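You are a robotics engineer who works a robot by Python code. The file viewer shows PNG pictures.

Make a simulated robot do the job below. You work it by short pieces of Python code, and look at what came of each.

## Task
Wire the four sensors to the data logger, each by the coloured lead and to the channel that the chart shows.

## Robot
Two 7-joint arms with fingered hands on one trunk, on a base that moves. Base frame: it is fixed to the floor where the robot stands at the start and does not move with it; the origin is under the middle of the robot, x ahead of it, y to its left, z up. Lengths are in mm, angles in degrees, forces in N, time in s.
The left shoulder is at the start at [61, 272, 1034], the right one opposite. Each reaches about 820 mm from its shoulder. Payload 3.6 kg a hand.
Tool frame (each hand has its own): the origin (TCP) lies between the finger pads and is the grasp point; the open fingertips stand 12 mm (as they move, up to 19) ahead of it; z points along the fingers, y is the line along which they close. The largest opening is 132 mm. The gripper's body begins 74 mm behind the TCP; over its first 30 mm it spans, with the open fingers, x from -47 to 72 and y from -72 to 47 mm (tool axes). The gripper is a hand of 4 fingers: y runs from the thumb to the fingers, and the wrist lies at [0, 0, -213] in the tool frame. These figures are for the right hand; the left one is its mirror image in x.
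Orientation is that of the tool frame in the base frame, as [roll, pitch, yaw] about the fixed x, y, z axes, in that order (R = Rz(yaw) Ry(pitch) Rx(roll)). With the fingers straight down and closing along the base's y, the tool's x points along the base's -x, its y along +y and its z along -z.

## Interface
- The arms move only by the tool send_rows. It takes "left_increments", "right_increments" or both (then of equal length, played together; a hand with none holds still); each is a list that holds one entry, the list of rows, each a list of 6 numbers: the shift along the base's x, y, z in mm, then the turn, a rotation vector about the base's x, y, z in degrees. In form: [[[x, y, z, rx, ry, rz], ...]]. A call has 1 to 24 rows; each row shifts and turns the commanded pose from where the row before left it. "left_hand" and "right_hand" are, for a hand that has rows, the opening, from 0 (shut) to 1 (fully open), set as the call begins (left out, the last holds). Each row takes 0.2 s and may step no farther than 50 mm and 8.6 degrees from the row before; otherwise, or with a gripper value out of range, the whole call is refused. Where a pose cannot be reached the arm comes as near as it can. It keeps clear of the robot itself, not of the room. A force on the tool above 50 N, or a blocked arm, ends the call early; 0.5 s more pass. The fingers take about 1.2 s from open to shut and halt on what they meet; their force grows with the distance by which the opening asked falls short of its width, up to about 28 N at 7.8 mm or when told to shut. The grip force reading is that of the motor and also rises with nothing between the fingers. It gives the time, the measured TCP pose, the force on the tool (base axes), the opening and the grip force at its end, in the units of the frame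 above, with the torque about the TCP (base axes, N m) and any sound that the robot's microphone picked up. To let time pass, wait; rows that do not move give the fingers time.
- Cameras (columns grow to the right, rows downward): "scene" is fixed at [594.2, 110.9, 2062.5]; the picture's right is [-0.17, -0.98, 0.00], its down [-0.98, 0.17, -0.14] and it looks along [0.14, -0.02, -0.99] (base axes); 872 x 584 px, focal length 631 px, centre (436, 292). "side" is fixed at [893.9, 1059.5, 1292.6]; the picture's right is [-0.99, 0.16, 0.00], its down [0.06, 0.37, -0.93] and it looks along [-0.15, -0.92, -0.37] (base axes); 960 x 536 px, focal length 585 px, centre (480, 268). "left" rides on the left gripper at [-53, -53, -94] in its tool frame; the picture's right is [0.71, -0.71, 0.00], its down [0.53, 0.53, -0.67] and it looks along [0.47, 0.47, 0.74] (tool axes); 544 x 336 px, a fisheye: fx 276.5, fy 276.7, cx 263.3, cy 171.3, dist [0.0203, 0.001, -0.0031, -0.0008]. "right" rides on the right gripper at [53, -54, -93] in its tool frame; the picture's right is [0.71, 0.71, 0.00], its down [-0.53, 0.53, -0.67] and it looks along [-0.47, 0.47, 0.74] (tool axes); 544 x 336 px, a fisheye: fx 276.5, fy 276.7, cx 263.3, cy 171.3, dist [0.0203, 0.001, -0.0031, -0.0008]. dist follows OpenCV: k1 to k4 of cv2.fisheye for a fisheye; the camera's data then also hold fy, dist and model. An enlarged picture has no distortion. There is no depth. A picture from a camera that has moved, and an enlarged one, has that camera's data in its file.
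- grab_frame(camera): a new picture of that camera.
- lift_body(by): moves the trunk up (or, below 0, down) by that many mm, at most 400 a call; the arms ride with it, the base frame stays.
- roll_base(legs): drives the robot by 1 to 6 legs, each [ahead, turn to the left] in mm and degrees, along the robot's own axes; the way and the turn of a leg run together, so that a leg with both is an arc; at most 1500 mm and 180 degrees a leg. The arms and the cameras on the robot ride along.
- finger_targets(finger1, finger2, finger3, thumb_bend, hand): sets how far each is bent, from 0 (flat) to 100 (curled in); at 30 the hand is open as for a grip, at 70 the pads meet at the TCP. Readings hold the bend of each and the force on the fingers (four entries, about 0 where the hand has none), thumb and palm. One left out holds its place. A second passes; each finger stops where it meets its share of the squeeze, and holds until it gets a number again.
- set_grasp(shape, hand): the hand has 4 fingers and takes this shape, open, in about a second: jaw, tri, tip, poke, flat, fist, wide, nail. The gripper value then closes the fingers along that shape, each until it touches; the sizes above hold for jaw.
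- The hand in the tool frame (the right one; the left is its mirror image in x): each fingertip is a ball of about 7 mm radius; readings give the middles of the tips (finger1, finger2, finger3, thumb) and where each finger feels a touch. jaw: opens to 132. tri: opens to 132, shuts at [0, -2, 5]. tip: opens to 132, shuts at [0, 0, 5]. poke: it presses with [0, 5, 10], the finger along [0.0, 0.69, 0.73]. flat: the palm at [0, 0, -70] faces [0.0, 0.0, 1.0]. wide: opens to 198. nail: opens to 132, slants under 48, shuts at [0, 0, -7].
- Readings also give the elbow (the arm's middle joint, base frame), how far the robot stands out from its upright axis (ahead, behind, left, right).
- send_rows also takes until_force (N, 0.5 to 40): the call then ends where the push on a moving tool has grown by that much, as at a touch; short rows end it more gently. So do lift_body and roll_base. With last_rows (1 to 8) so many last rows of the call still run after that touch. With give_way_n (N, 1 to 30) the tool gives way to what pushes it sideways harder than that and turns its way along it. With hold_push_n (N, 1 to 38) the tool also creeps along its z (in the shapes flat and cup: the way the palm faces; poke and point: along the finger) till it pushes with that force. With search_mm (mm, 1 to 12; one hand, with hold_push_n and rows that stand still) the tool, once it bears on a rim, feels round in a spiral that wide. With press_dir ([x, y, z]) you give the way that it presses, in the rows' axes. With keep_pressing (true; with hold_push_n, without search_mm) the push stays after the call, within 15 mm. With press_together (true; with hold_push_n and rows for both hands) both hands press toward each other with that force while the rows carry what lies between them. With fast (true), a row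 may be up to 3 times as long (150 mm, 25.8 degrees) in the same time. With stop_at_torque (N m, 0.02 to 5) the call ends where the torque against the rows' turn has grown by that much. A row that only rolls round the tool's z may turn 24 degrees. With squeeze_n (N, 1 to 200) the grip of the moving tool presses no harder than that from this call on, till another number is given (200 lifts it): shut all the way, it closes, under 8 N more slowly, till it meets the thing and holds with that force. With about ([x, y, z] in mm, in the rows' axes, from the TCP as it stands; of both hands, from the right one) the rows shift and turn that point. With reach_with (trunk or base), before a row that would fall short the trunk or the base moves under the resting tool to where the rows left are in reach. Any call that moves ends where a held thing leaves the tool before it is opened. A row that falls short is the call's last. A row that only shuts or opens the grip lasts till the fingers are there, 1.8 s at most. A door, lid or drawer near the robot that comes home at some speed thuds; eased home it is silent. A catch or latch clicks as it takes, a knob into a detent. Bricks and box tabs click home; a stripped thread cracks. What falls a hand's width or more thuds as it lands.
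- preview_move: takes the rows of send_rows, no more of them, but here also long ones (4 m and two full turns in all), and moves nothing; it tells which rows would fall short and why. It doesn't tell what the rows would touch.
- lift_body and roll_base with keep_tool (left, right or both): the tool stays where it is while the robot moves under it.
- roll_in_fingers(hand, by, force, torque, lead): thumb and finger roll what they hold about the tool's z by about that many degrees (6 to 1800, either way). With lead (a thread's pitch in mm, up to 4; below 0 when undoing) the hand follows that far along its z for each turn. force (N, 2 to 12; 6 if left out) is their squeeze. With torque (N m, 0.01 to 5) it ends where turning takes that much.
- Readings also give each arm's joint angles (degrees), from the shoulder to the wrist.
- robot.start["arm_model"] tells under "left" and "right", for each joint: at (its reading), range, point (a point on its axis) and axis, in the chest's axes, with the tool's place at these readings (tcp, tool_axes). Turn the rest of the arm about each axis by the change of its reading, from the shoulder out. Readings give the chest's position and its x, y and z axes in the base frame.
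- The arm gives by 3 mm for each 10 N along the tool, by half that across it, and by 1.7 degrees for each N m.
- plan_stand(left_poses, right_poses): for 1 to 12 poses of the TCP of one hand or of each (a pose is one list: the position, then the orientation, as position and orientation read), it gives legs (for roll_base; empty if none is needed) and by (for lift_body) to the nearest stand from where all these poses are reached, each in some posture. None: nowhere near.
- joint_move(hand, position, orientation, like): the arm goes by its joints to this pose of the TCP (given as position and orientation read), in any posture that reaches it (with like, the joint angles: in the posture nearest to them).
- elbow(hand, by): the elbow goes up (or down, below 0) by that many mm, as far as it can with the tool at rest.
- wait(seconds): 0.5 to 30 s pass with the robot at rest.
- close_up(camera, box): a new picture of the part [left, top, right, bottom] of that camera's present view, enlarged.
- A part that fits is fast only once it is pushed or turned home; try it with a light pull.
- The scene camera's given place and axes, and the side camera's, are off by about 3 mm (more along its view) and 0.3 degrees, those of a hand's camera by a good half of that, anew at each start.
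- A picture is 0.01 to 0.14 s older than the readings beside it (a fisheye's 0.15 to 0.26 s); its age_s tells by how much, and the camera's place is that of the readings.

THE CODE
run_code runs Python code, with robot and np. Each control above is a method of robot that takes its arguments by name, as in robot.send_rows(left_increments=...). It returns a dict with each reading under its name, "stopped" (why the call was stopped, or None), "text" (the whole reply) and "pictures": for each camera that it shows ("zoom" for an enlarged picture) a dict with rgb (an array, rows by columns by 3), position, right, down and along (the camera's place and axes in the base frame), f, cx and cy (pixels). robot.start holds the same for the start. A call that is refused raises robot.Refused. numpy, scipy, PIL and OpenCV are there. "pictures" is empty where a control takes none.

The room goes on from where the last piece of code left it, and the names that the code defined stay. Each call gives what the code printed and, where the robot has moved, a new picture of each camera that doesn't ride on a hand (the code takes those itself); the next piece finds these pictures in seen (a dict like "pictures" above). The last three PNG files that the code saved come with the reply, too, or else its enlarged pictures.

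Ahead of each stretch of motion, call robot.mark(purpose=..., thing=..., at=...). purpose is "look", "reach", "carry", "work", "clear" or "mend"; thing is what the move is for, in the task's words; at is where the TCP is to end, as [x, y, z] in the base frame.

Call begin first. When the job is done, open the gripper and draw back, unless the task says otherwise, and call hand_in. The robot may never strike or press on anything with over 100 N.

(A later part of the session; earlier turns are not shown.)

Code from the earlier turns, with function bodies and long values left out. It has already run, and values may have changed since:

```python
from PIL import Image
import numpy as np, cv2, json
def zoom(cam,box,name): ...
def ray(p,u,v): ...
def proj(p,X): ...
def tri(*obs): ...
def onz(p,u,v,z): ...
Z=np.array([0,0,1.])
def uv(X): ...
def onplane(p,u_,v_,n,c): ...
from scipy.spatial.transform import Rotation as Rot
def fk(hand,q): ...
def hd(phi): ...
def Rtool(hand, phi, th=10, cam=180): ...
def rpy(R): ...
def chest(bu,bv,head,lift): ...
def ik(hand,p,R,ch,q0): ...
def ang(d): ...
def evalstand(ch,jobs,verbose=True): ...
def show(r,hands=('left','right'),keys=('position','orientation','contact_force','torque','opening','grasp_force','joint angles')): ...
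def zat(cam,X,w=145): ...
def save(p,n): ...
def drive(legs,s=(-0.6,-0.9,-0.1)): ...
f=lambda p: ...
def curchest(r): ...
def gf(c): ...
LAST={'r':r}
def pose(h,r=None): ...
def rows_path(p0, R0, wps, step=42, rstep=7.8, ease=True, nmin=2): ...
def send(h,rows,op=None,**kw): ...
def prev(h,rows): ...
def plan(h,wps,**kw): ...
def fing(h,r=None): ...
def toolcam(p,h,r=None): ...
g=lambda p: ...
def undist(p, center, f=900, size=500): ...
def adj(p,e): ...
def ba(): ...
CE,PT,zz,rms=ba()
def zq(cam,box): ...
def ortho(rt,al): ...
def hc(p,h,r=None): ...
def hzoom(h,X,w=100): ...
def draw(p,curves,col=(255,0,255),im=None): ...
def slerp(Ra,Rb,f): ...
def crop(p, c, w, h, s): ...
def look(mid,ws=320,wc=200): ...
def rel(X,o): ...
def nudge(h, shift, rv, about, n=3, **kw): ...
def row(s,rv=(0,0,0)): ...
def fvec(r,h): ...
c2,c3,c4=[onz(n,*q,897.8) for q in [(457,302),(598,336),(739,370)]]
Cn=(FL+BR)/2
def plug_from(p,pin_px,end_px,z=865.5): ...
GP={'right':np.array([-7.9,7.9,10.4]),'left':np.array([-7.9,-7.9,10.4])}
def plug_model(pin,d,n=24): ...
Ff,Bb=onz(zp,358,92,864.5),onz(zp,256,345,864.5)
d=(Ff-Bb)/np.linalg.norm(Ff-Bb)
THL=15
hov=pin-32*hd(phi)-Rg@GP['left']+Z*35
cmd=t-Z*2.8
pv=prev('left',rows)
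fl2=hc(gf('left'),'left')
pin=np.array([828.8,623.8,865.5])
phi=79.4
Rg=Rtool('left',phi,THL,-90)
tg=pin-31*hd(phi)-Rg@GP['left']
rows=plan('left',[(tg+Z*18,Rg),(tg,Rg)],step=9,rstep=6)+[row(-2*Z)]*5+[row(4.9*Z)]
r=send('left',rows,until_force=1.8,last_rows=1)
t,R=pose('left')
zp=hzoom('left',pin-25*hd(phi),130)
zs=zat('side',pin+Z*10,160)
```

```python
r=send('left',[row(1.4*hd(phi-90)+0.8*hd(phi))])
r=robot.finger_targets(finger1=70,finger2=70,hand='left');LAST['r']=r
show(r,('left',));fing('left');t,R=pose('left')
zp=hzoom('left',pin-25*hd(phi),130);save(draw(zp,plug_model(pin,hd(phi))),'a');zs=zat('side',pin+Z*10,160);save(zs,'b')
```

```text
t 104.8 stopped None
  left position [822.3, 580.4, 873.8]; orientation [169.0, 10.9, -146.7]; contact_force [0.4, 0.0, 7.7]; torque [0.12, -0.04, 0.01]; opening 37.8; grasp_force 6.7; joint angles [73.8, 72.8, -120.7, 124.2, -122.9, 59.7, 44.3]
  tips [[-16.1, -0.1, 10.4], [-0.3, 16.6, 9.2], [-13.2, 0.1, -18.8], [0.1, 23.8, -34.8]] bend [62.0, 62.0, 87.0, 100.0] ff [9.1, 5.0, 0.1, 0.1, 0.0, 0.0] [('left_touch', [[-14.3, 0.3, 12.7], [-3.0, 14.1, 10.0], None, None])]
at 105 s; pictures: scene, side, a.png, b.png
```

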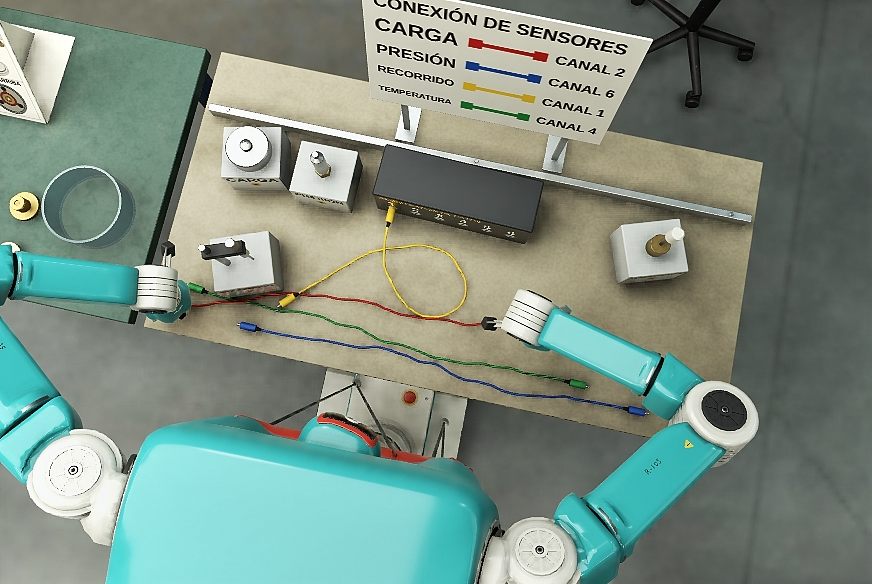

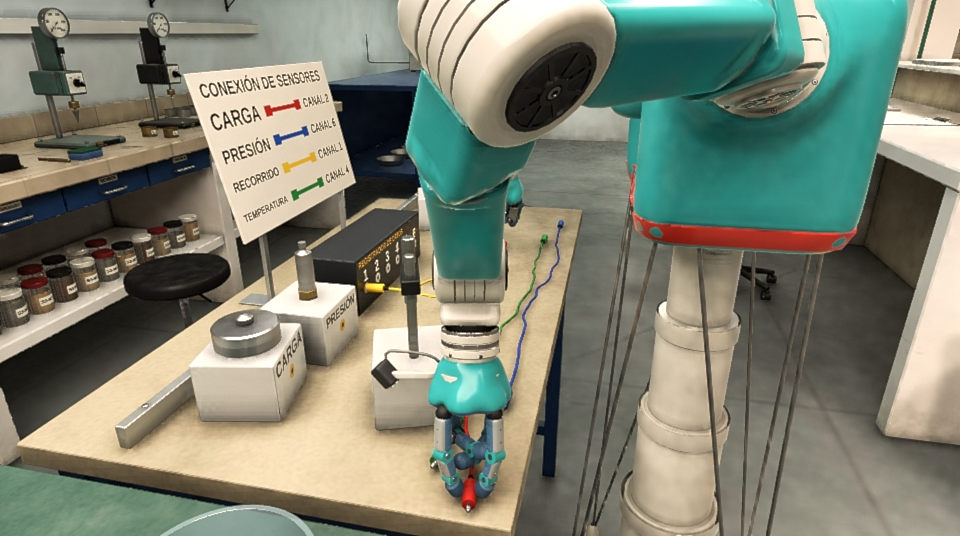

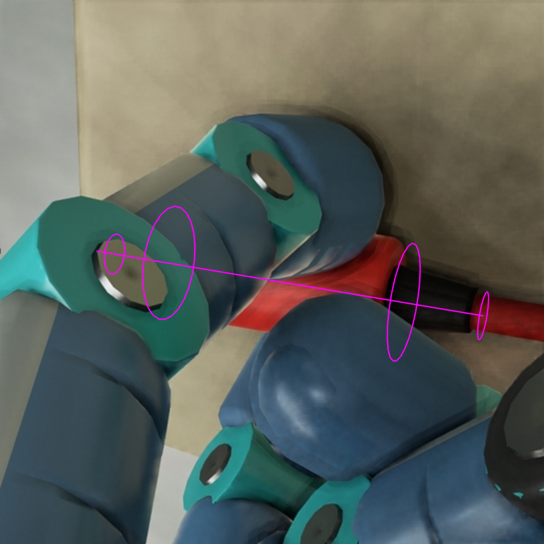

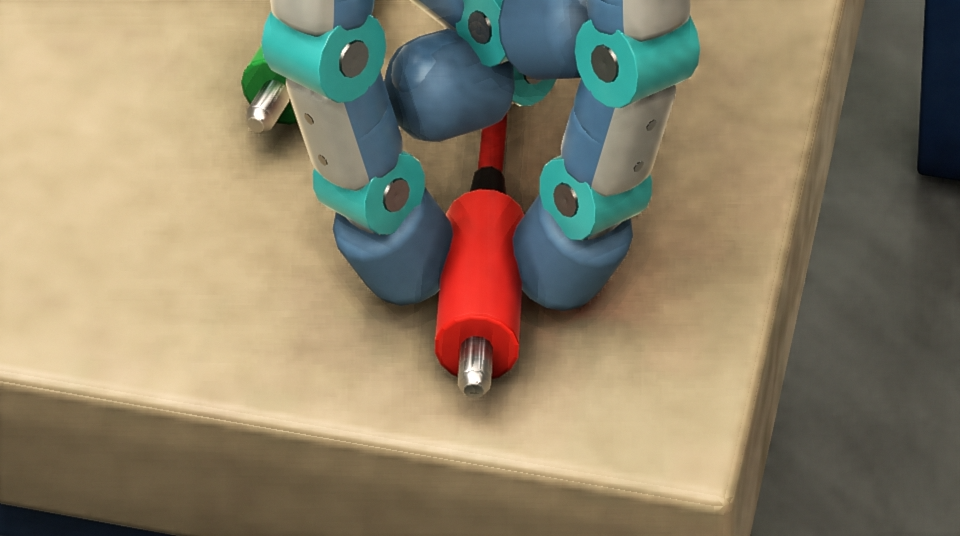

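```python
pin2,phi2,L=plug_from(zs,(474.5,390),(488.5,172));print(pin2,phi2,L)
PINL=R.T@(pin2-t);DL=R.T@hd(phi2);print(PINL,DL)
robot.mark(purpose='carry',thing='red lead, left plug to CARGA',at=[965,396,905])
r=send('left',[row([0,0,5]),row([0,0,10]),row([-3,-3,15]),row([-6,-8,14])])
show(r,('left',));fing('left');t,R=pose('left');M_=plug_model(t+R@PINL,R@DL)
zp=hzoom('left',t+R@GP['left'],130);save(draw(zp,M_),'a');zs=zat('side',t,160);save(draw(zs,M_),'b')
save(zq('scene',[150,170,370,340]),'c')
```

```text
[829.58 623.29 865.5 ] 78.86897648240613 50.245198775604386
[-27.53  28.64  19.58] [-0.69  0.68  0.27]
t 106.2 stopped None
  left position [814.2, 569.3, 915.2]; orientation [169.1, 10.5, -146.7]; contact_force [1.0, 0.0, 1.0]; torque [0.0, -0.03, 0.0]; opening 37.9; grasp_force 4.5; joint angles [78.4, 76.5, -118.9, 131.2, -119.0, 64.4, 44.1]
  tips [[-13.8, 0.3, 9.6], [-0.3, 16.6, 9.2], [-13.3, -0.1, -18.0], [0.1, 23.8, -34.8]] bend [63.0, 61.0, 87.0, 100.0] ff [4.5, 4.5, 0.0, 0.1, 0.0, 0.0] [('left_touch', [[-12.4, 3.2, 12.4], [-3.4, 13.6, 11.8], None, None])]
at 106 s; pictures: scene, side, a.png, b.png, c.png
```

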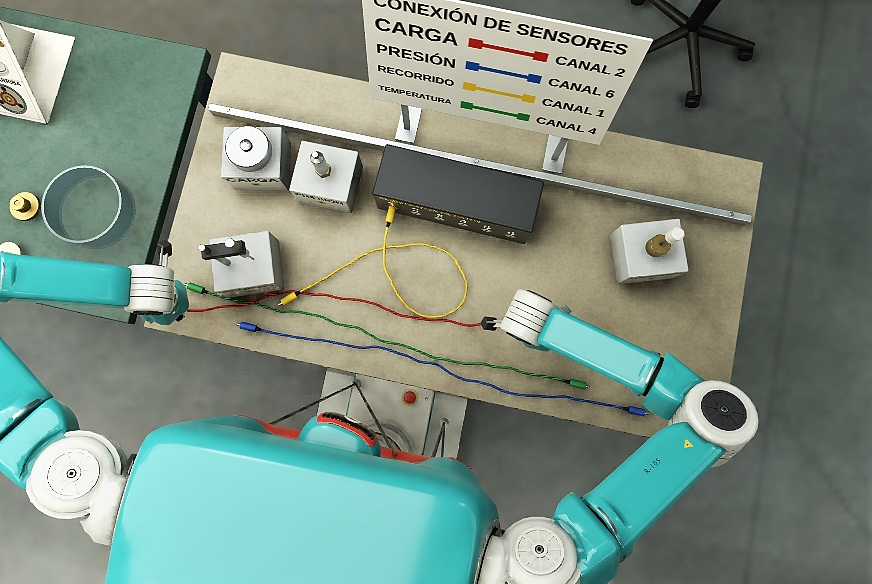

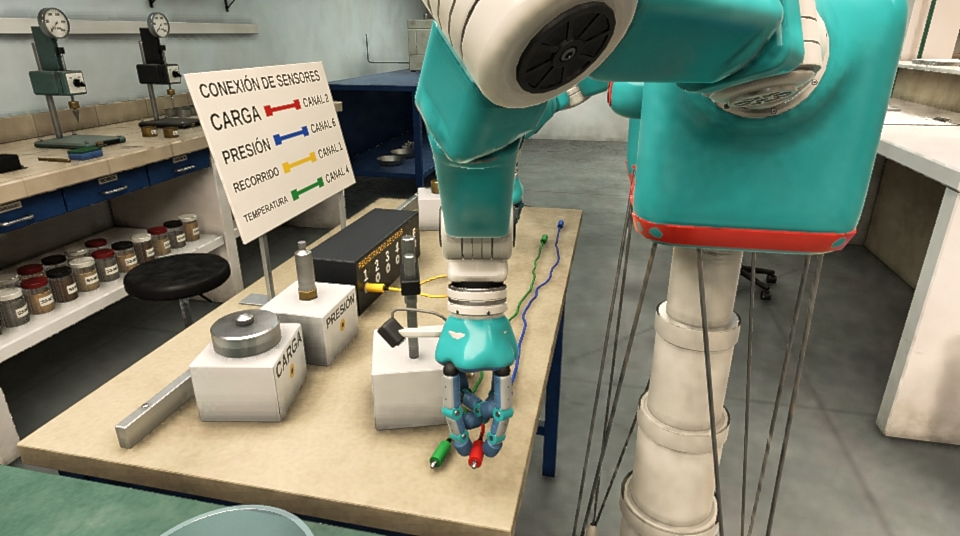

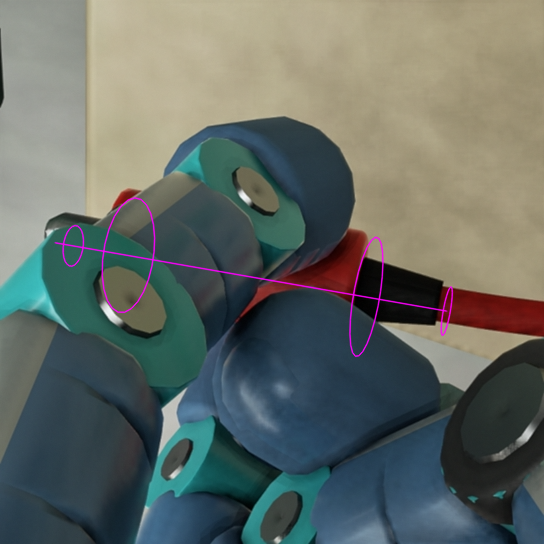

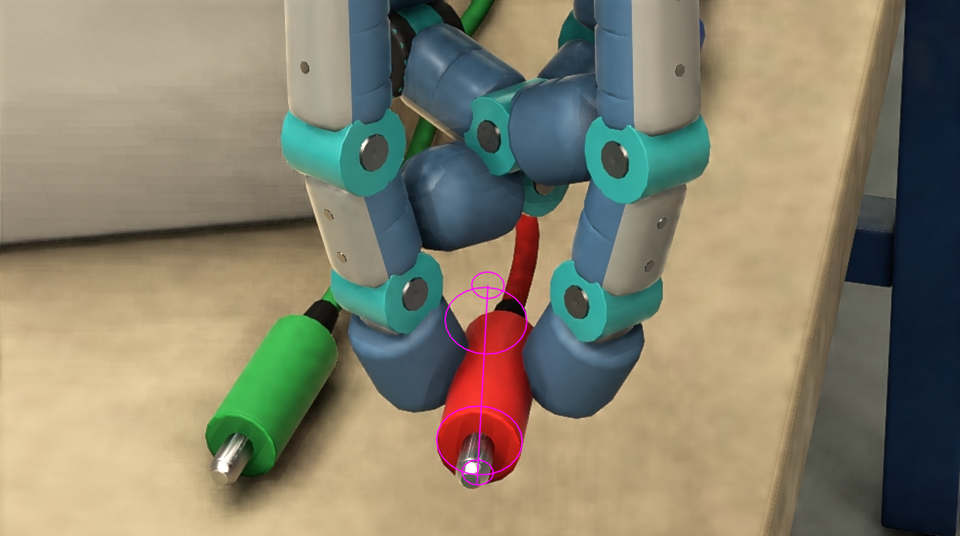

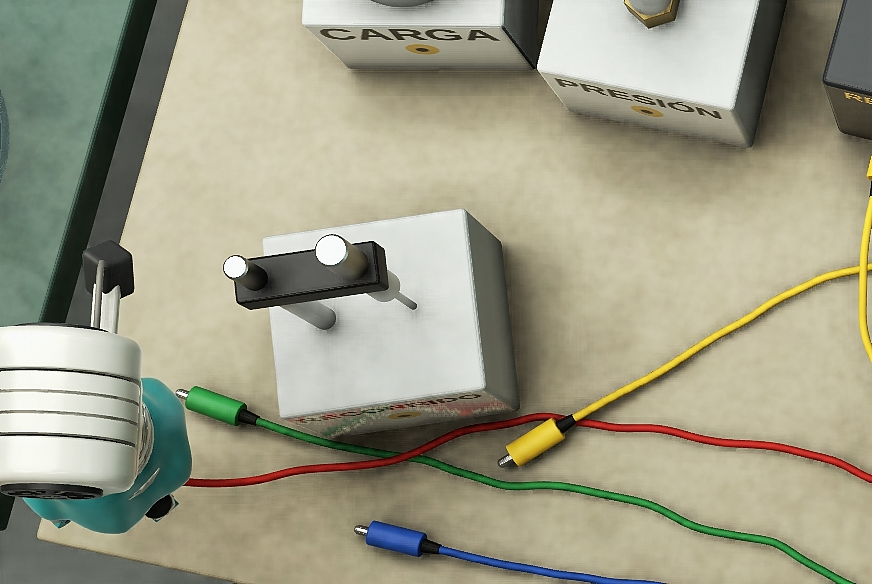

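```python
A_,e1=tri((zs,469,474),(zp,46,229));B_,e2=tri((zs,511,301),(zp,440,303));d=A_-B_;print(A_,B_,e1,e2,np.linalg.norm(d),ang(d),np.degrees(np.arcsin(d[2]/np.linalg.norm(d))))
# simple hand model (balls in the tool frame) and the boxes, for clearance checks
def hand_balls(h,r):
    sx=1 if h=='right' else -1;out=[]
    dirs=[np.array([sx,0,0.]),np.array([0,1,0.]),np.array([-sx,0,0.]),np.array([0,-1,0.])]
    for dd,b,tipp in zip(dirs,r[h+'_bend'],r[h+'_fingertips']):
        J=[(36.5,-68),(23,-32),(-4,-22)] if b>95 else [(36.5,-68),(35,-28),(12,-10)] if b>78 else [(36.5,-68),(51.5,-31),(40,-3.5)] if b<60.5 else [(36.5,-68),(42,-27),(29,-1)]
        pts=[dd*a+Z*z for a,z in J]+[np.array(tipp)]
        for i in range(3):
            for k in np.linspace(0,1,4): out.append((pts[i]*(1-k)+pts[i+1]*k,9))
    for z,rr in[(-80,38),(-100,36),(-120,28),(-140,27),(-160,27),(-185,27),(-213,38)]:
        for a in np.arange(0,360,30): out.append((hd(a)*rr+Z*z,10))
    c=np.array([sx,-1,0])/2**.5
    out+=[(c*60-Z*100,6),(c*95-Z*105,20)]
    return np.array([o[0] for o in out]),np.array([o[1] for o in out])
def box(c,head,sz,z0,z1): return (np.array(c[:2],float),head,np.array(sz)/2,z0,z1)
def sensor_obs(name,c,head):
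    o={name:box(c,head,(98,108),858,936)};c=np.array([c[0],c[1],0]);l=hd(head+90)
    if name=='rec': o['rec post']=box(c+25*l,head,(14,14),936,1068);o['rec probe']=box(c-22*l,head,(18,18),990,1073);o['rec bar']=box(c+0*l,head,(22,72),1025,1046);o['rec rod']=box(c-22*l,head,(5,5),936,990)
    if name=='carga': o['disc']=box(c,head,(70,70),936,964);o['button']=box(c,head,(22,22),936,976)
    if name=='pres': o['col']=box(c,head,(26,26),936,1023)
    if name=='temp': o['brass']=box(c,head,(36,36),936,968);o['trod']=box(c,head,(22,22),936,1053)
    return o
OB={}
OB.update(sensor_obs('rec',Cn,-1.4));OB.update(sensor_obs('carga',(PT['cFL']+PT['cBR'])/2,-10.3));OB.update(sensor_obs('pres',PT['pres']+49*hd(-22.5),-22.5));OB.update(sensor_obs('temp',PT['temp']+49*hd(-4.1),-4.1))
OB['logger']=box((c3+c4)/2+48*hd(-23.85),-23.85,(96,300),858,957)
def clear(h,t,R,r=None,extra=None):
    P,rad=hand_balls(h,r or LAST['r'])
    if extra is not None: P=np.vstack([P,extra[0]]);rad=np.r_[rad,extra[1]]
    W=t+P@R.T;res={}
    for k,(c,head,hs,z0,z1) in OB.items():
        q=(W[:,:2]-c)@np.stack([hd(head)[:2],hd(head+90)[:2]],1);dd=np.c_[np.abs(q)-hs,np.maximum(z0-W[:,2],W[:,2]-z1)]
        sd=np.linalg.norm(np.maximum(dd,0),axis=1)+np.minimum(dd.max(1),0)-rad;i=sd.argmin();res[k]=(round(sd[i],1),P[i].round(0).tolist())
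    k=min(res,key=lambda k:res[k][0]);return k,res[k]
def check(h,rows,extra=None,thr=12):
    t,R=pose(h)
    for i,w in enumerate(rows):
        for _ in range(2):
            t=t+np.array(w[:3])/2;R=Rot.from_rotvec(np.radians(w[3:])/2).as_matrix()@R
            k,(s,p)=clear(h,t,R,extra=extra)
            if s<thr: print(' row',i,t.round(0),k,s,p)
PINL=R.T@(A_-t);DL=R.T@(d/np.linalg.norm(d));print(PINL,DL)
def align(R0,dt,head):
    # least turn from R0 that lays the tool vector dt along the heading
    a=R0@dt;b=hd(head);Rz=Rot.from_euler('z',head-ang(a),degrees=True).as_matrix();a=Rz@a
    return Rot.from_rotvec(np.cross(a,b)/max(np.linalg.norm(np.cross(a,b)),1e-9)*np.arccos(np.clip(a@b,-1,1))).as_matrix()@Rz@R0
def plugballs(pint,dt): return np.array([pint-dt*s for s in(2.5,14,25,36,47)]),np.array([2.5,7,7,7,3])
sock=PT['carga'].copy();sock[2]=897.8;HS=-10.3;f_=hd(HS);l_=np.cross(Z,f_)
Ri=align(R,DL,HS);pre=sock-11*f_-Ri@PINL;print(pre)
W_=[([782,510,960],align(R,DL,50)),([755,420,985],align(R,DL,18)),([775,325,985],align(R,DL,5)),([860,305,960],align(R,DL,10)),([932,342,938],align(R,DL,14)),(pre+np.array([-3,-14,14]),align(R,DL,-2)),(pre,Ri)]
rows=plan('left',W_,step=30,rstep=7);print(len(rows));check('left',rows,plugballs(PINL,DL));print(prev('left',rows))
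```

```text
[823.4 611.7 907.9] [809.1 565.2 903.5] [0.7, 0.7] [1.2, 1.2] 48.84772256717808 72.90592990643158 5.167970545177218
[-29.12  27.41  18.34] [-0.77  0.61  0.17]
[967.23 392.18 908.96]
23
 row 1 [799. 545. 938.] rec bar 11.4 [-67.0, -67.0, -105.0]
 row 2 [795. 536. 944.] rec bar -0.6 [-67.0, -67.0, -105.0]
 row 2 [790. 528. 950.] rec bar -10.5 [-67.0, -67.0, -105.0]
 row 3 [786. 519. 955.] rec post -18.2 [-67.0, -67.0, -105.0]
 row 3 [782. 511. 960.] rec post -11.5 [-67.0, -67.0, -105.0]
 row 4 [779. 502. 963.] rec post -0.7 [-67.0, -67.0, -105.0]
 row 4 [775. 493. 967.] rec probe 2.9 [-67.0, -67.0, -105.0]
 row 5 [771. 485. 971.] rec probe 9.5 [-67.0, -67.0, -105.0]
 row 18 [942. 350. 935.] rec 7.1 [20.0, 0.0, -16.0]
 row 19 [949. 358. 932.] rec 7.0 [27.0, 0.0, -22.0]
 row 19 [957. 366. 929.] rec 9.4 [35.0, 0.0, -28.0]
 row 20 [961. 373. 925.] rec 9.3 [35.0, 0.0, -28.0]
 row 20 [965. 380. 922.] rec 11.1 [35.0, 0.0, -28.0]
 row 21 [966. 384. 918.] rec 11.5 [35.0, 0.0, -28.0]
 row 21 [967. 389. 913.] carga 11.9 [-27.0, 26.0, 18.0]
left hand would fall short: row 7 (row 7: joint 3, 4 at its end (1 is at the shoulder); short by 15.0 mm and 5.0 degrees; another posture of the arm reaches the last pose; with reach_with the robot looks for a place from which the rows are in reach)
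left fingertips at the last pose, as now bent (base frame): [[977.0, 381.0, 900.0], [981.0, 403.0, 901.0], [972.0, 382.0, 928.0], [978.0, 408.0, 946.0]]
at 106 s; pictures: scene, side
```

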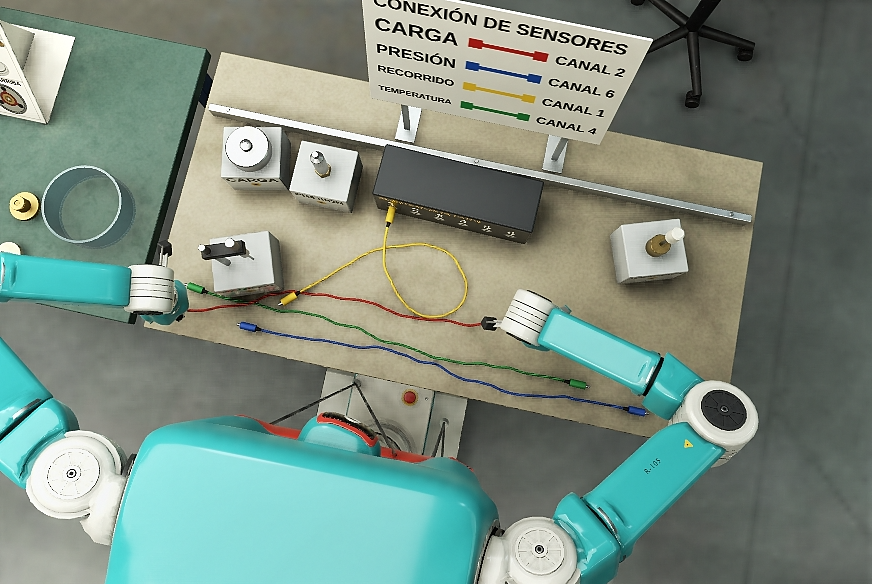

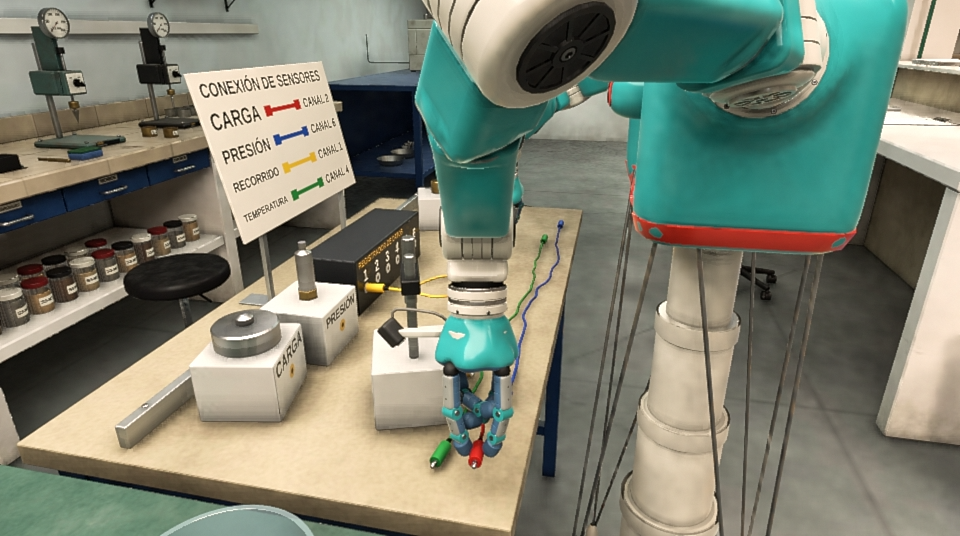

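```python
def lean(R0,head,a): return Rot.from_rotvec(np.cross(Z,hd(head))*np.radians(a)).as_matrix()@R0   # a>0: nose down, hand more upright
al=lambda hh,a=0: lean(align(R,DL,hh),hh,a)
W_=[([780,552,955],al(42,6)),([762,480,985],al(12,10)),([772,390,995],al(4,10)),([800,320,985],al(4,8)),([870,310,960],al(10,3)),([934,342,940],al(12)),(pre+np.array([-3,-14,15]),al(-2)),(pre,Ri)]
rows=plan('left',W_,step=32,rstep=7.7);print(len(rows));check('left',rows,plugballs(PINL,DL));print(prev('left',rows))
```

```text
23
 row 4 [782. 554. 952.] rec bar 8.6 [-67.0, -67.0, -105.0]
 row 4 [779. 551. 956.] rec bar 7.1 [-67.0, -67.0, -105.0]
 row 5 [776. 546. 960.] rec bar 7.2 [-67.0, -67.0, -105.0]
 row 5 [773. 540. 964.] rec post 10.0 [-67.0, -67.0, -105.0]
 row 19 [942. 350. 937.] rec 9.1 [20.0, 0.0, -16.0]
 row 19 [952. 359. 933.] rec 9.4 [27.0, 0.0, -22.0]
 row 20 [958. 369. 928.] rec 9.7 [35.0, 0.0, -28.0]
 row 20 [964. 378. 924.] rec 11.6 [35.0, 0.0, -28.0]
 row 21 [966. 383. 919.] rec 11.4 [35.0, 0.0, -28.0]
every row is in reach
left fingertips at the last pose, as now bent (base frame): [[977.0, 381.0, 900.0], [981.0, 403.0, 901.0], [972.0, 382.0, 928.0], [978.0, 408.0, 946.0]]
at 106 s; pictures: scene, side
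```

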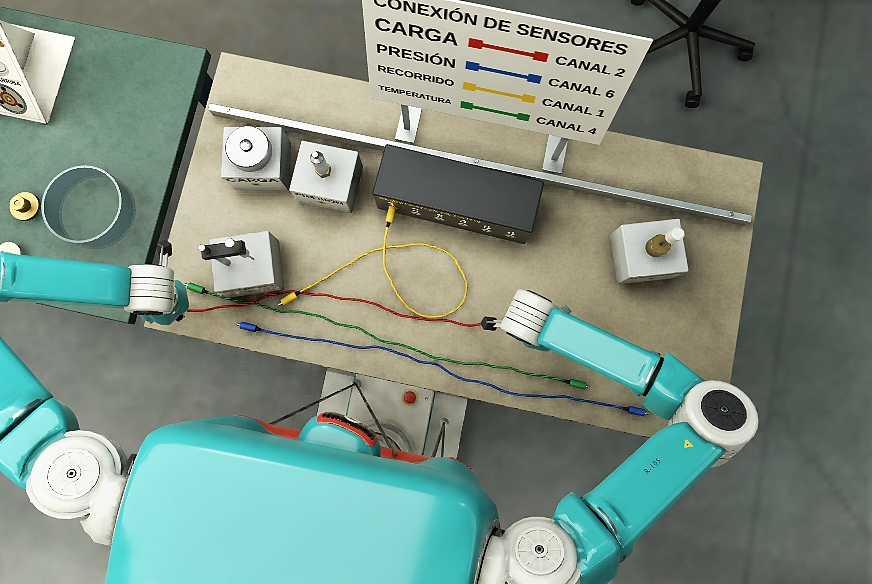

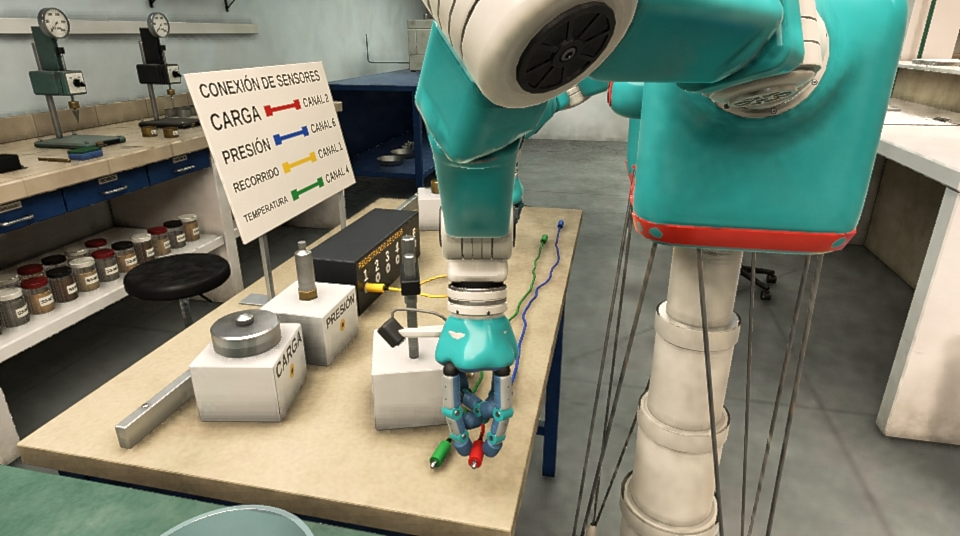

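```python
W1=[([772,556,955],al(42,6)),([758,480,985],al(12,10)),([770,390,995],al(4,10)),([800,320,985],al(4,8)),([885,312,952],al(10,3))]
rows=plan('left',W1,step=32,rstep=7.7);check('left',rows,plugballs(PINL,DL));pv=prev('left',rows);print(len(rows),pv)
if pv.startswith('every'):
    r=send('left',rows);show(r,('left',));fing('left');t,R=pose('left');M_=plug_model(t+R@PINL,R@DL)
    zp=hzoom('left',t+R@GP['left'],130);save(draw(zp,M_),'a');zs=zat('side',t,300);save(draw(zs,M_),'b')
    fl2=hc(gf('left'),'left');Image.fromarray(fl2['rgb']).resize((1088,672),Image.BICUBIC).save('c.png')
```

```text
19 left hand would fall short: row 7, 8 (row 7: joint 3, 4 at its end (1 is at the shoulder); short by 14.0 mm and 5.0 degrees; another posture of the arm reaches the last pose; with reach_with the robot looks for a place from which the rows are in reach)
left fingertips at the last pose, as now bent (base frame): [[898.0, 306.0, 943.0], [893.0, 327.0, 944.0], [894.0, 305.0, 971.0], [892.0, 331.0, 989.0]]
at 106 s; pictures: scene, side
```

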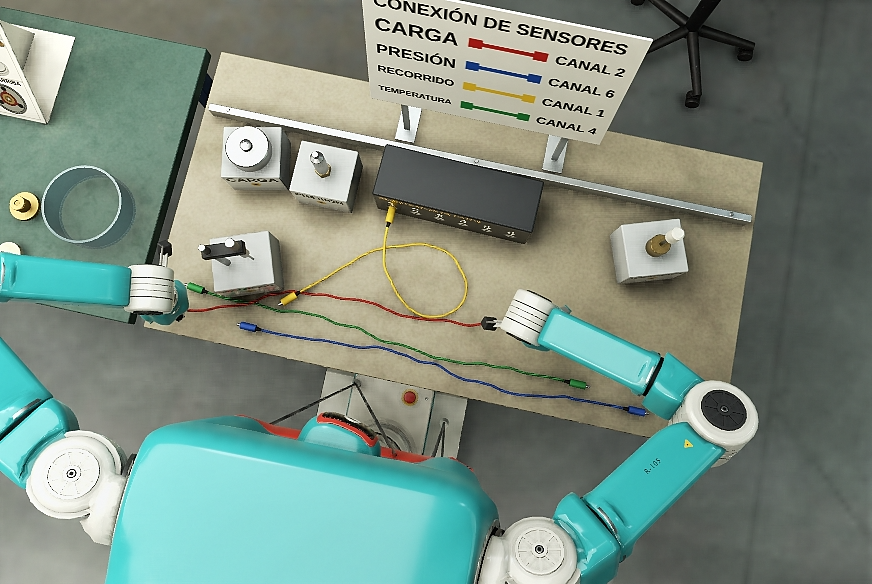

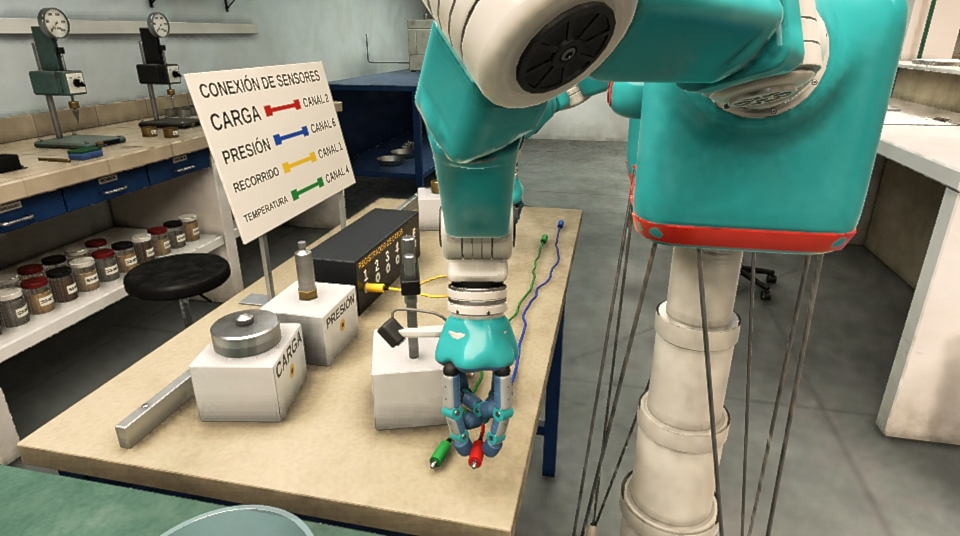

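```python
W1=[([782,566,948],al(40,8)),([772,490,966],al(6,12)),([776,395,985],al(0,12)),([804,320,982],al(4,8)),([885,312,952],al(10,3))]
rows=plan('left',W1,step=32,rstep=7.7);check('left',rows,plugballs(PINL,DL));pv=prev('left',rows);print(len(rows),pv)
if pv.startswith('every'):
    r=send('left',rows);show(r,('left',));fing('left');t,R=pose('left');M_=plug_model(t+R@PINL,R@DL)
    zp=hzoom('left',t+R@GP['left'],130);save(draw(zp,M_),'a');zs=zat('side',t,300);save(draw(zs,M_),'b')
    fl2=hc(gf('left'),'left');Image.fromarray(fl2['rgb']).resize((1088,672),Image.BICUBIC).save('c.png')
```

```text
row 6 [779. 559. 952.] rec bar 10.1 [-67.0, -67.0, -105.0]
 row 6 [777. 553. 954.] rec bar 9.8 [-67.0, -67.0, -105.0]
20 every row is in reach
left fingertips at the last pose, as now bent (base frame): [[898.0, 306.0, 943.0], [894.0, 327.0, 943.0], [894.0, 305.0, 970.0], [892.0, 331.0, 989.0]]
t 110.6 stopped None
  left position [885.1, 312.3, 951.2]; orientation [174.4, 4.3, 151.1]; contact_force [0.1, 0.9, -0.2]; torque [-0.01, -0.04, -0.01]; opening 37.4; grasp_force 4.4; joint angles [92.9, 42.7, -110.7, 105.0, -95.9, 57.7, -15.9]
  tips [[-13.8, 0.3, 9.6], [-0.3, 16.6, 9.2], [-12.9, -0.1, -19.5], [1.2, 23.7, -33.5]] bend [63.0, 62.0, 88.0, 100.0] ff [4.4, 4.7, 0.0, 0.1, 0.0, 0.1] [('left_touch', [[-10.8, 2.5, 11.1], [-3.1, 13.4, 11.3], None, None])]
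at 111 s; pictures: scene, side, a.png, b.png, c.png
```

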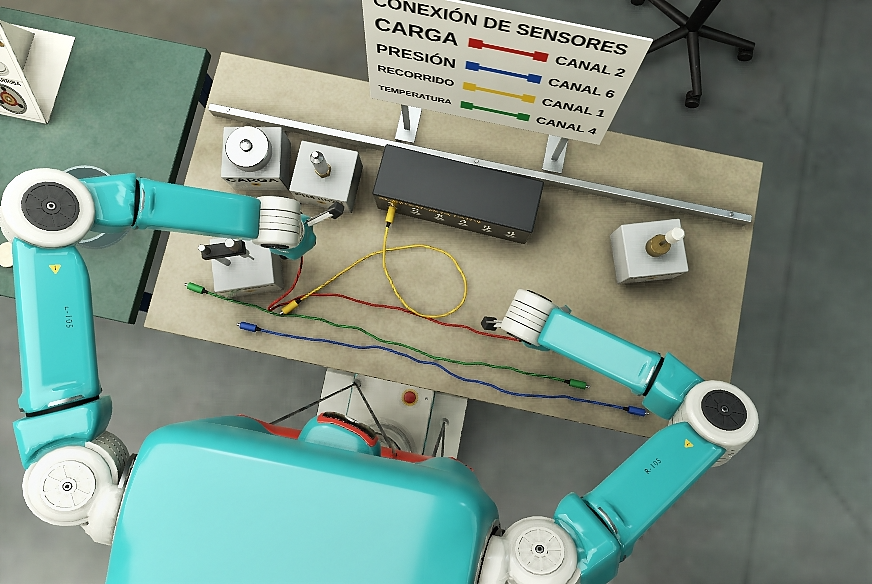

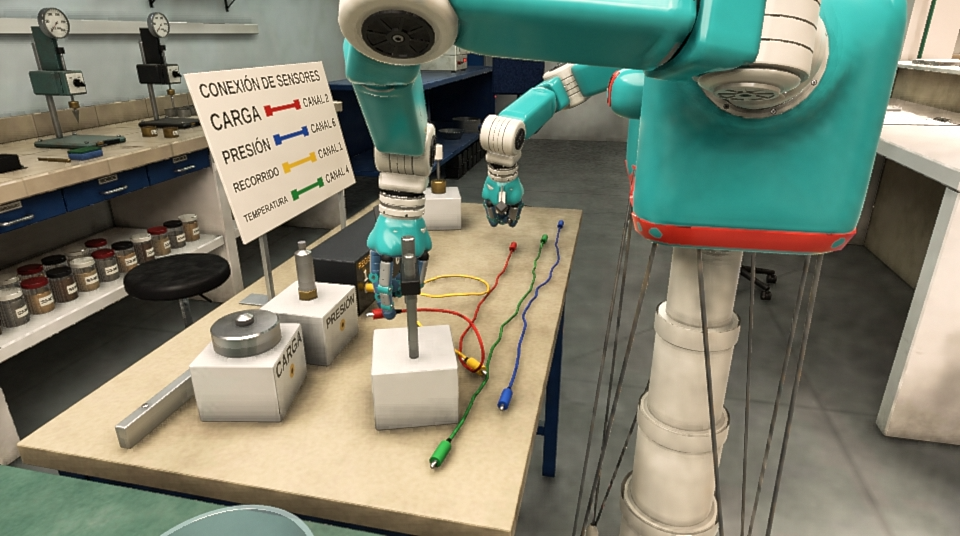

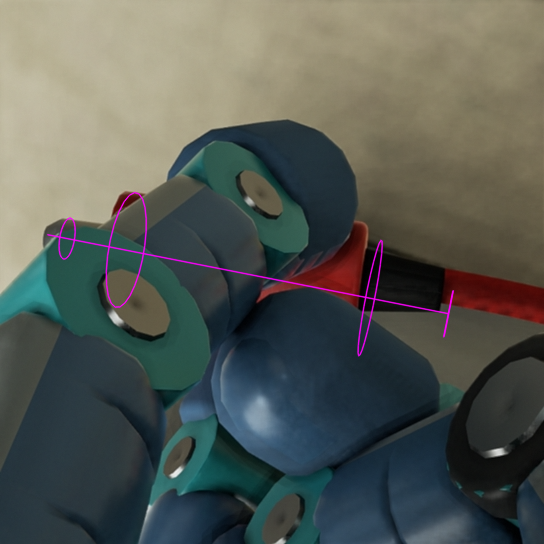

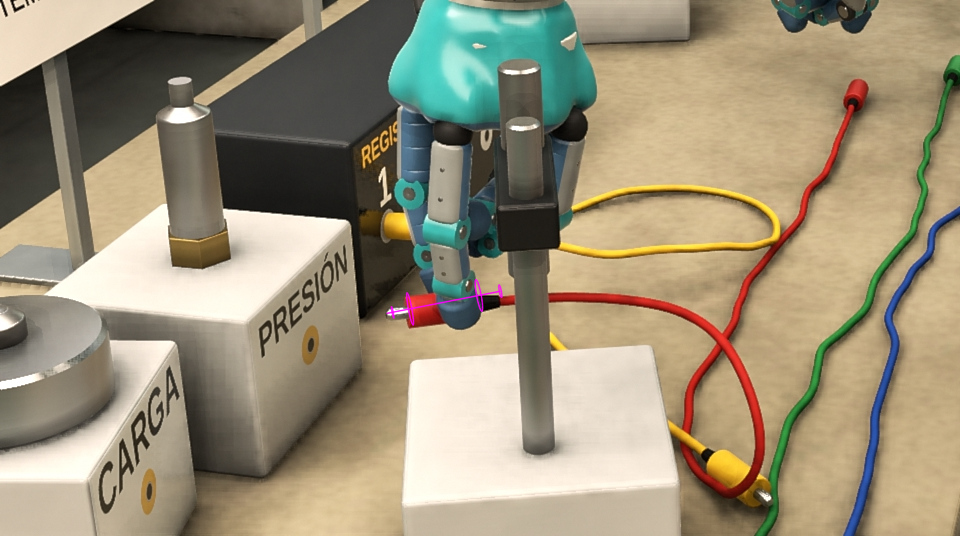

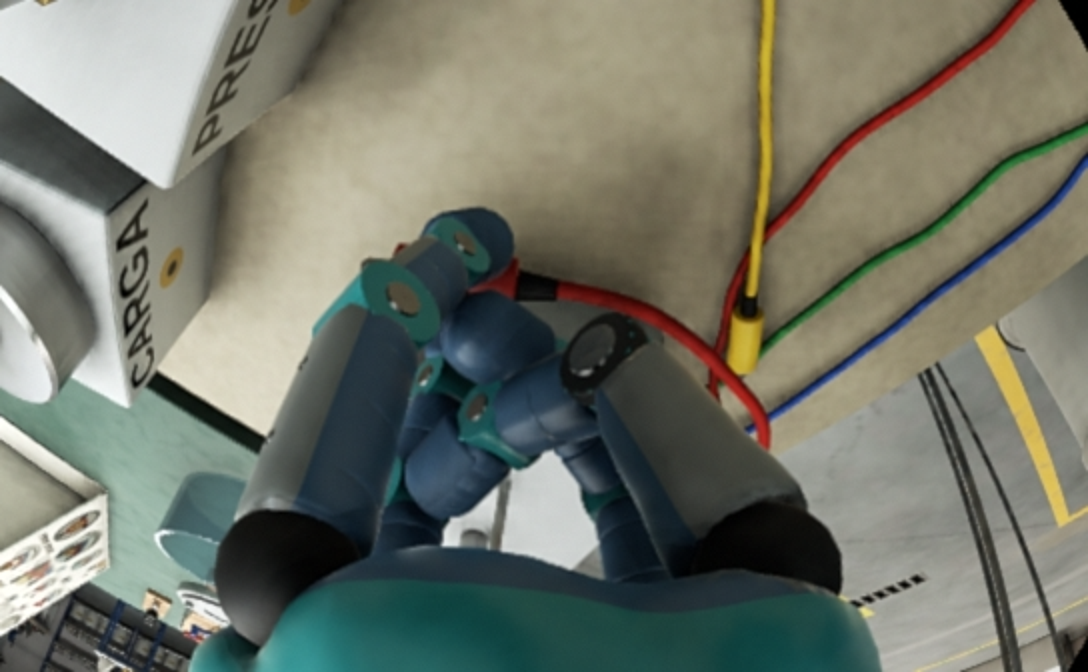

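```python
def inhand(h,A_,B_):
    t,R=pose(h);d=(A_-B_)/np.linalg.norm(A_-B_);print('plug len',np.linalg.norm(A_-B_).round(1),'heading',ang(d).round(1),'pitch',np.degrees(np.arcsin(d[2])).round(1))
    return R.T@(A_-t),R.T@d
A_,e1=tri((zs,386,314),(zp,43,236));B_,e2=tri((zs,500,301),(zp,444,287));print(e1,e2)
PINL,DL=inhand('left',A_,B_);print(PINL,DL)
al=lambda hh,a=0: lean(align(R,DL,hh),hh,a)
Ri=al(HS-1.5,-2.5);pre=sock-11*f_-Ri@PINL;print(pre,'tilt',np.degrees(np.arccos(-Ri[2,2])))
rows=plan('left',[([934,342,941],al(10,-4)),(pre+np.array([-3,-14,15]),al(-4,-3)),(pre,Ri)],step=18,rstep=5);check('left',rows,plugballs(PINL,DL),10);pv=prev('left',rows);print(len(rows),pv)
if pv.startswith('every'):
    r=send('left',rows);show(r,('left',));fing('left');t,R=pose('left');M_=plug_model(t+R@PINL,R@DL)+[[sock]]
    zp=hzoom('left',t+R@PINL-20*f_,130);save(draw(zp,M_),'c');a_,b_=look(sock-28*f_,400,260);save(a_,'a');save(b_,'b')
```

```text
[0.1, 0.1] [0.3, 0.3]
plug len 49.3 heading 10.6 pitch 2.4
[-29.26  27.99  18.46] [-0.77  0.63  0.08]
[967.48 393.39 911.16] tilt 7.113098533762257
9 every row is in reach
left fingertips at the last pose, as now bent (base frame): [[977.0, 382.0, 903.0], [981.0, 404.0, 903.0], [973.0, 383.0, 931.0], [981.0, 408.0, 948.0]]
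t 112.8 stopped stopped in row 9 (left hand): the held thing left the tool; the commanded pose is now the measured one
  left position [964.6, 385.2, 920.3]; orientation [174.0, 4.3, 132.8]; contact_force [0.4, 0.2, -1.0]; torque [0.03, -0.02, 0.0]; opening 35.1; grasp_force 0.1; joint angles [87.1, 51.6, -114.2, 95.7, -95.2, 49.5, -52.0]
  tips [[-11.5, 0.3, 9.3], [-0.4, 13.1, 7.4], [-11.5, 0.4, -17.9], [-0.4, 23.1, -33.5]] bend [65.0, 65.0, 87.0, 100.0] ff [0.0, 0.1, 0.1, 0.0, 0.0, 0.0] []
at 113 s; pictures: scene, side, c.png, a.png, b.png
```

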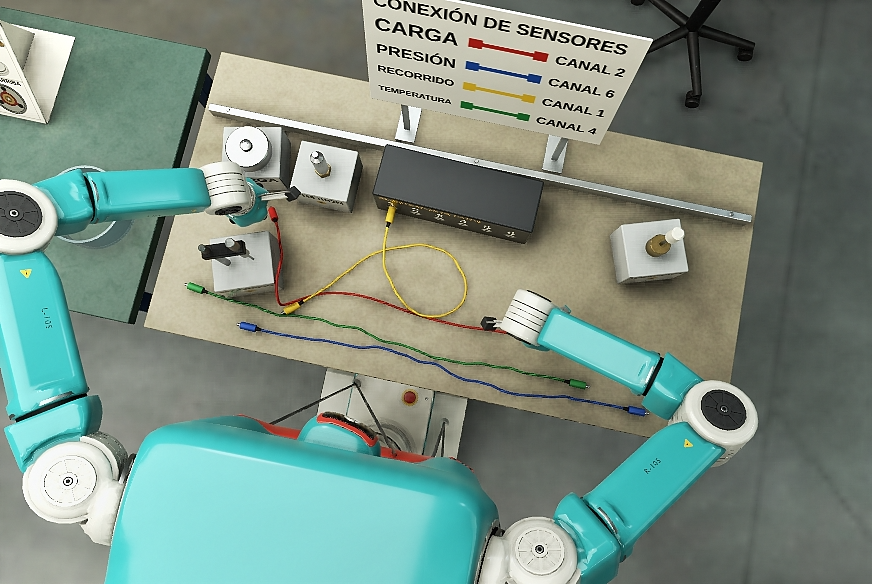

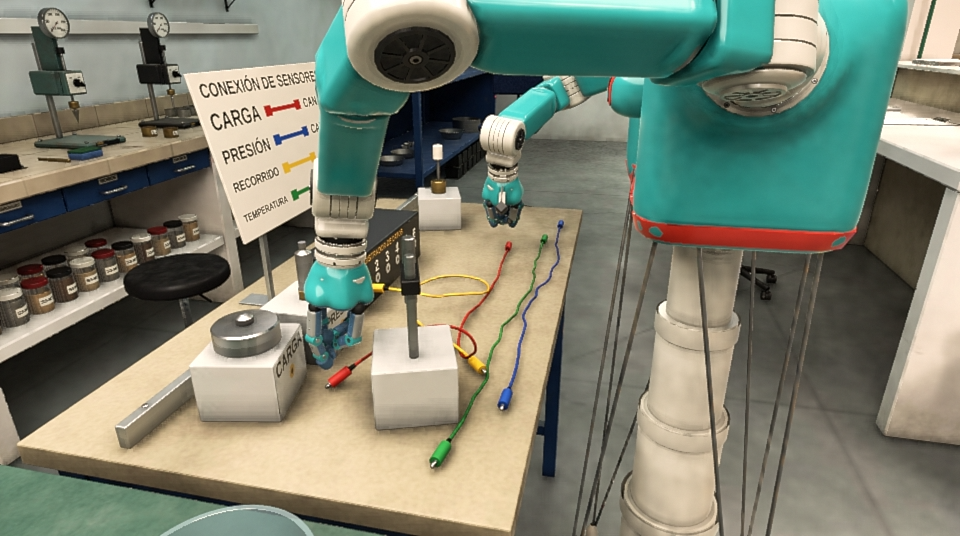

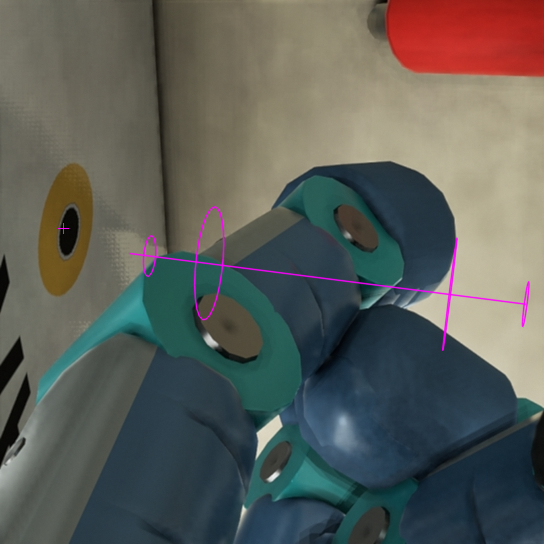

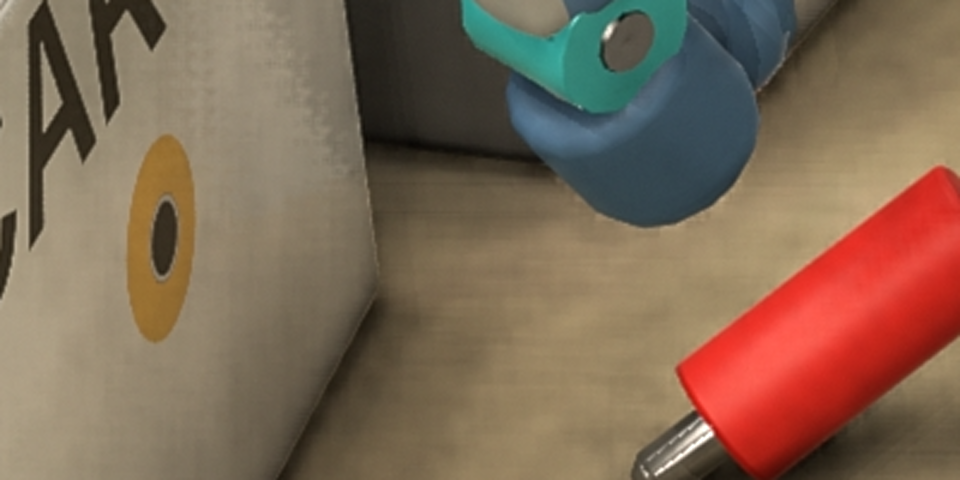

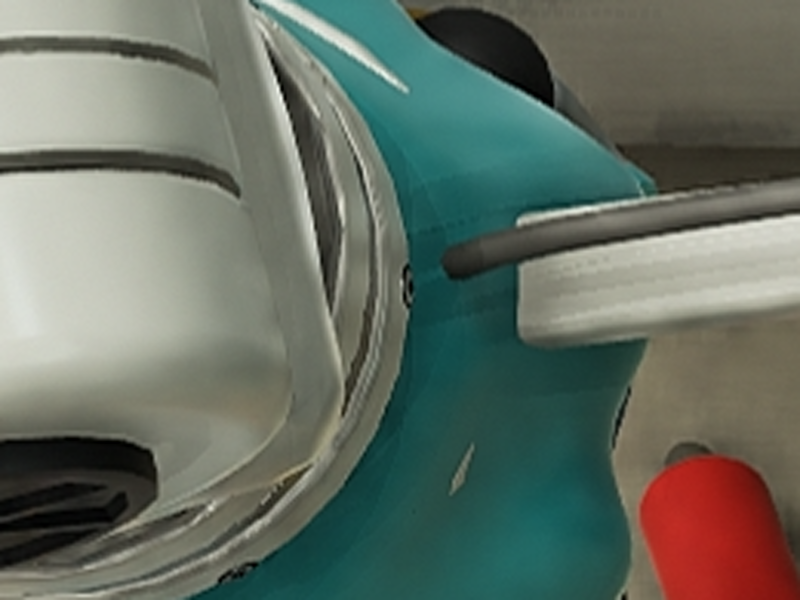

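```python
zs=zat('side',[930,370,900],260);save(zs,'a');zc=zq('scene',[215,190,385,335]);save(zc,'b')
fl2=hc(gf('left'),'left');Image.fromarray(fl2['rgb']).resize((1088,672),Image.BICUBIC).save('c.png')
print(r['text'])
```

```text
time_s: 112.8
left_position: [964.6, 385.2, 920.3]
left_orientation: [174.0, 4.3, 132.8]
left_contact_force: [0.4, 0.2, -1.0]
left_torque: [0.03, -0.02, 0.0]
left_opening: 35.1
left_grasp_force: 0.1
left_shape: fingers
left_bend: [65.0, 65.0, 87.0, 100.0]
left_finger forces: [0.0, 0.1, 0.1, 0.0, 0.0, 0.0]
left_fingertips: [[-11.5, 0.3, 9.3], [-0.4, 13.1, 7.4], [-11.5, 0.4, -17.9], [-0.4, 23.1, -33.5]]
left_joint angles: [87.1, 51.6, -114.2, 95.7, -95.2, 49.5, -52.0]
left_elbow: [862.7, 597.0, 1317.9]
right_position: [647.5, -109.6, 914.5]
right_orientation: [167.3, 12.7, 30.2]
right_contact_force: [0.0, 0.5, 1.2]
right_torque: [0.01, -0.01, 0.04]
right_opening: 19.9
right_grasp_force: 0.0
right_shape: fingers
right_bend: [100.0, 58.0, 59.0, 89.0]
right_finger forces: [0.0, 0.0, 0.0, 0.1, 0.0, 0.0]
right_fingertips: [[-18.5, 0.2, -40.9], [0.1, 25.5, 5.3], [-25.0, -0.4, 4.7], [0.0, 15.3, -15.0]]
right_joint angles: [52.8, 57.0, -75.6, 117.9, 57.8, -93.3, 111.1]
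right_elbow: [470.4, -248.9, 1197.5]
left joints allow a turn about the tool's z of: [120.0, -220.0]
trunk travel left (down, up): [-556.0, 120.0]
robot x, y, heading: [417.8, 302.5, -21.1]
stands out: [517.0, 259.0, 511.0, 559.0]
chest position: [420.3, 300.7, 1278.9]
chest axes: [[0.9329, -0.3601, -0.0045], [0.3602, 0.9329, 0.0001], [0.0042, -0.0017, 1.0]]
stopped in row 9 (left hand): the held thing left the tool; the commanded pose is now the measured one
at 113 s; pictures: a.png, b.png, c.png
```

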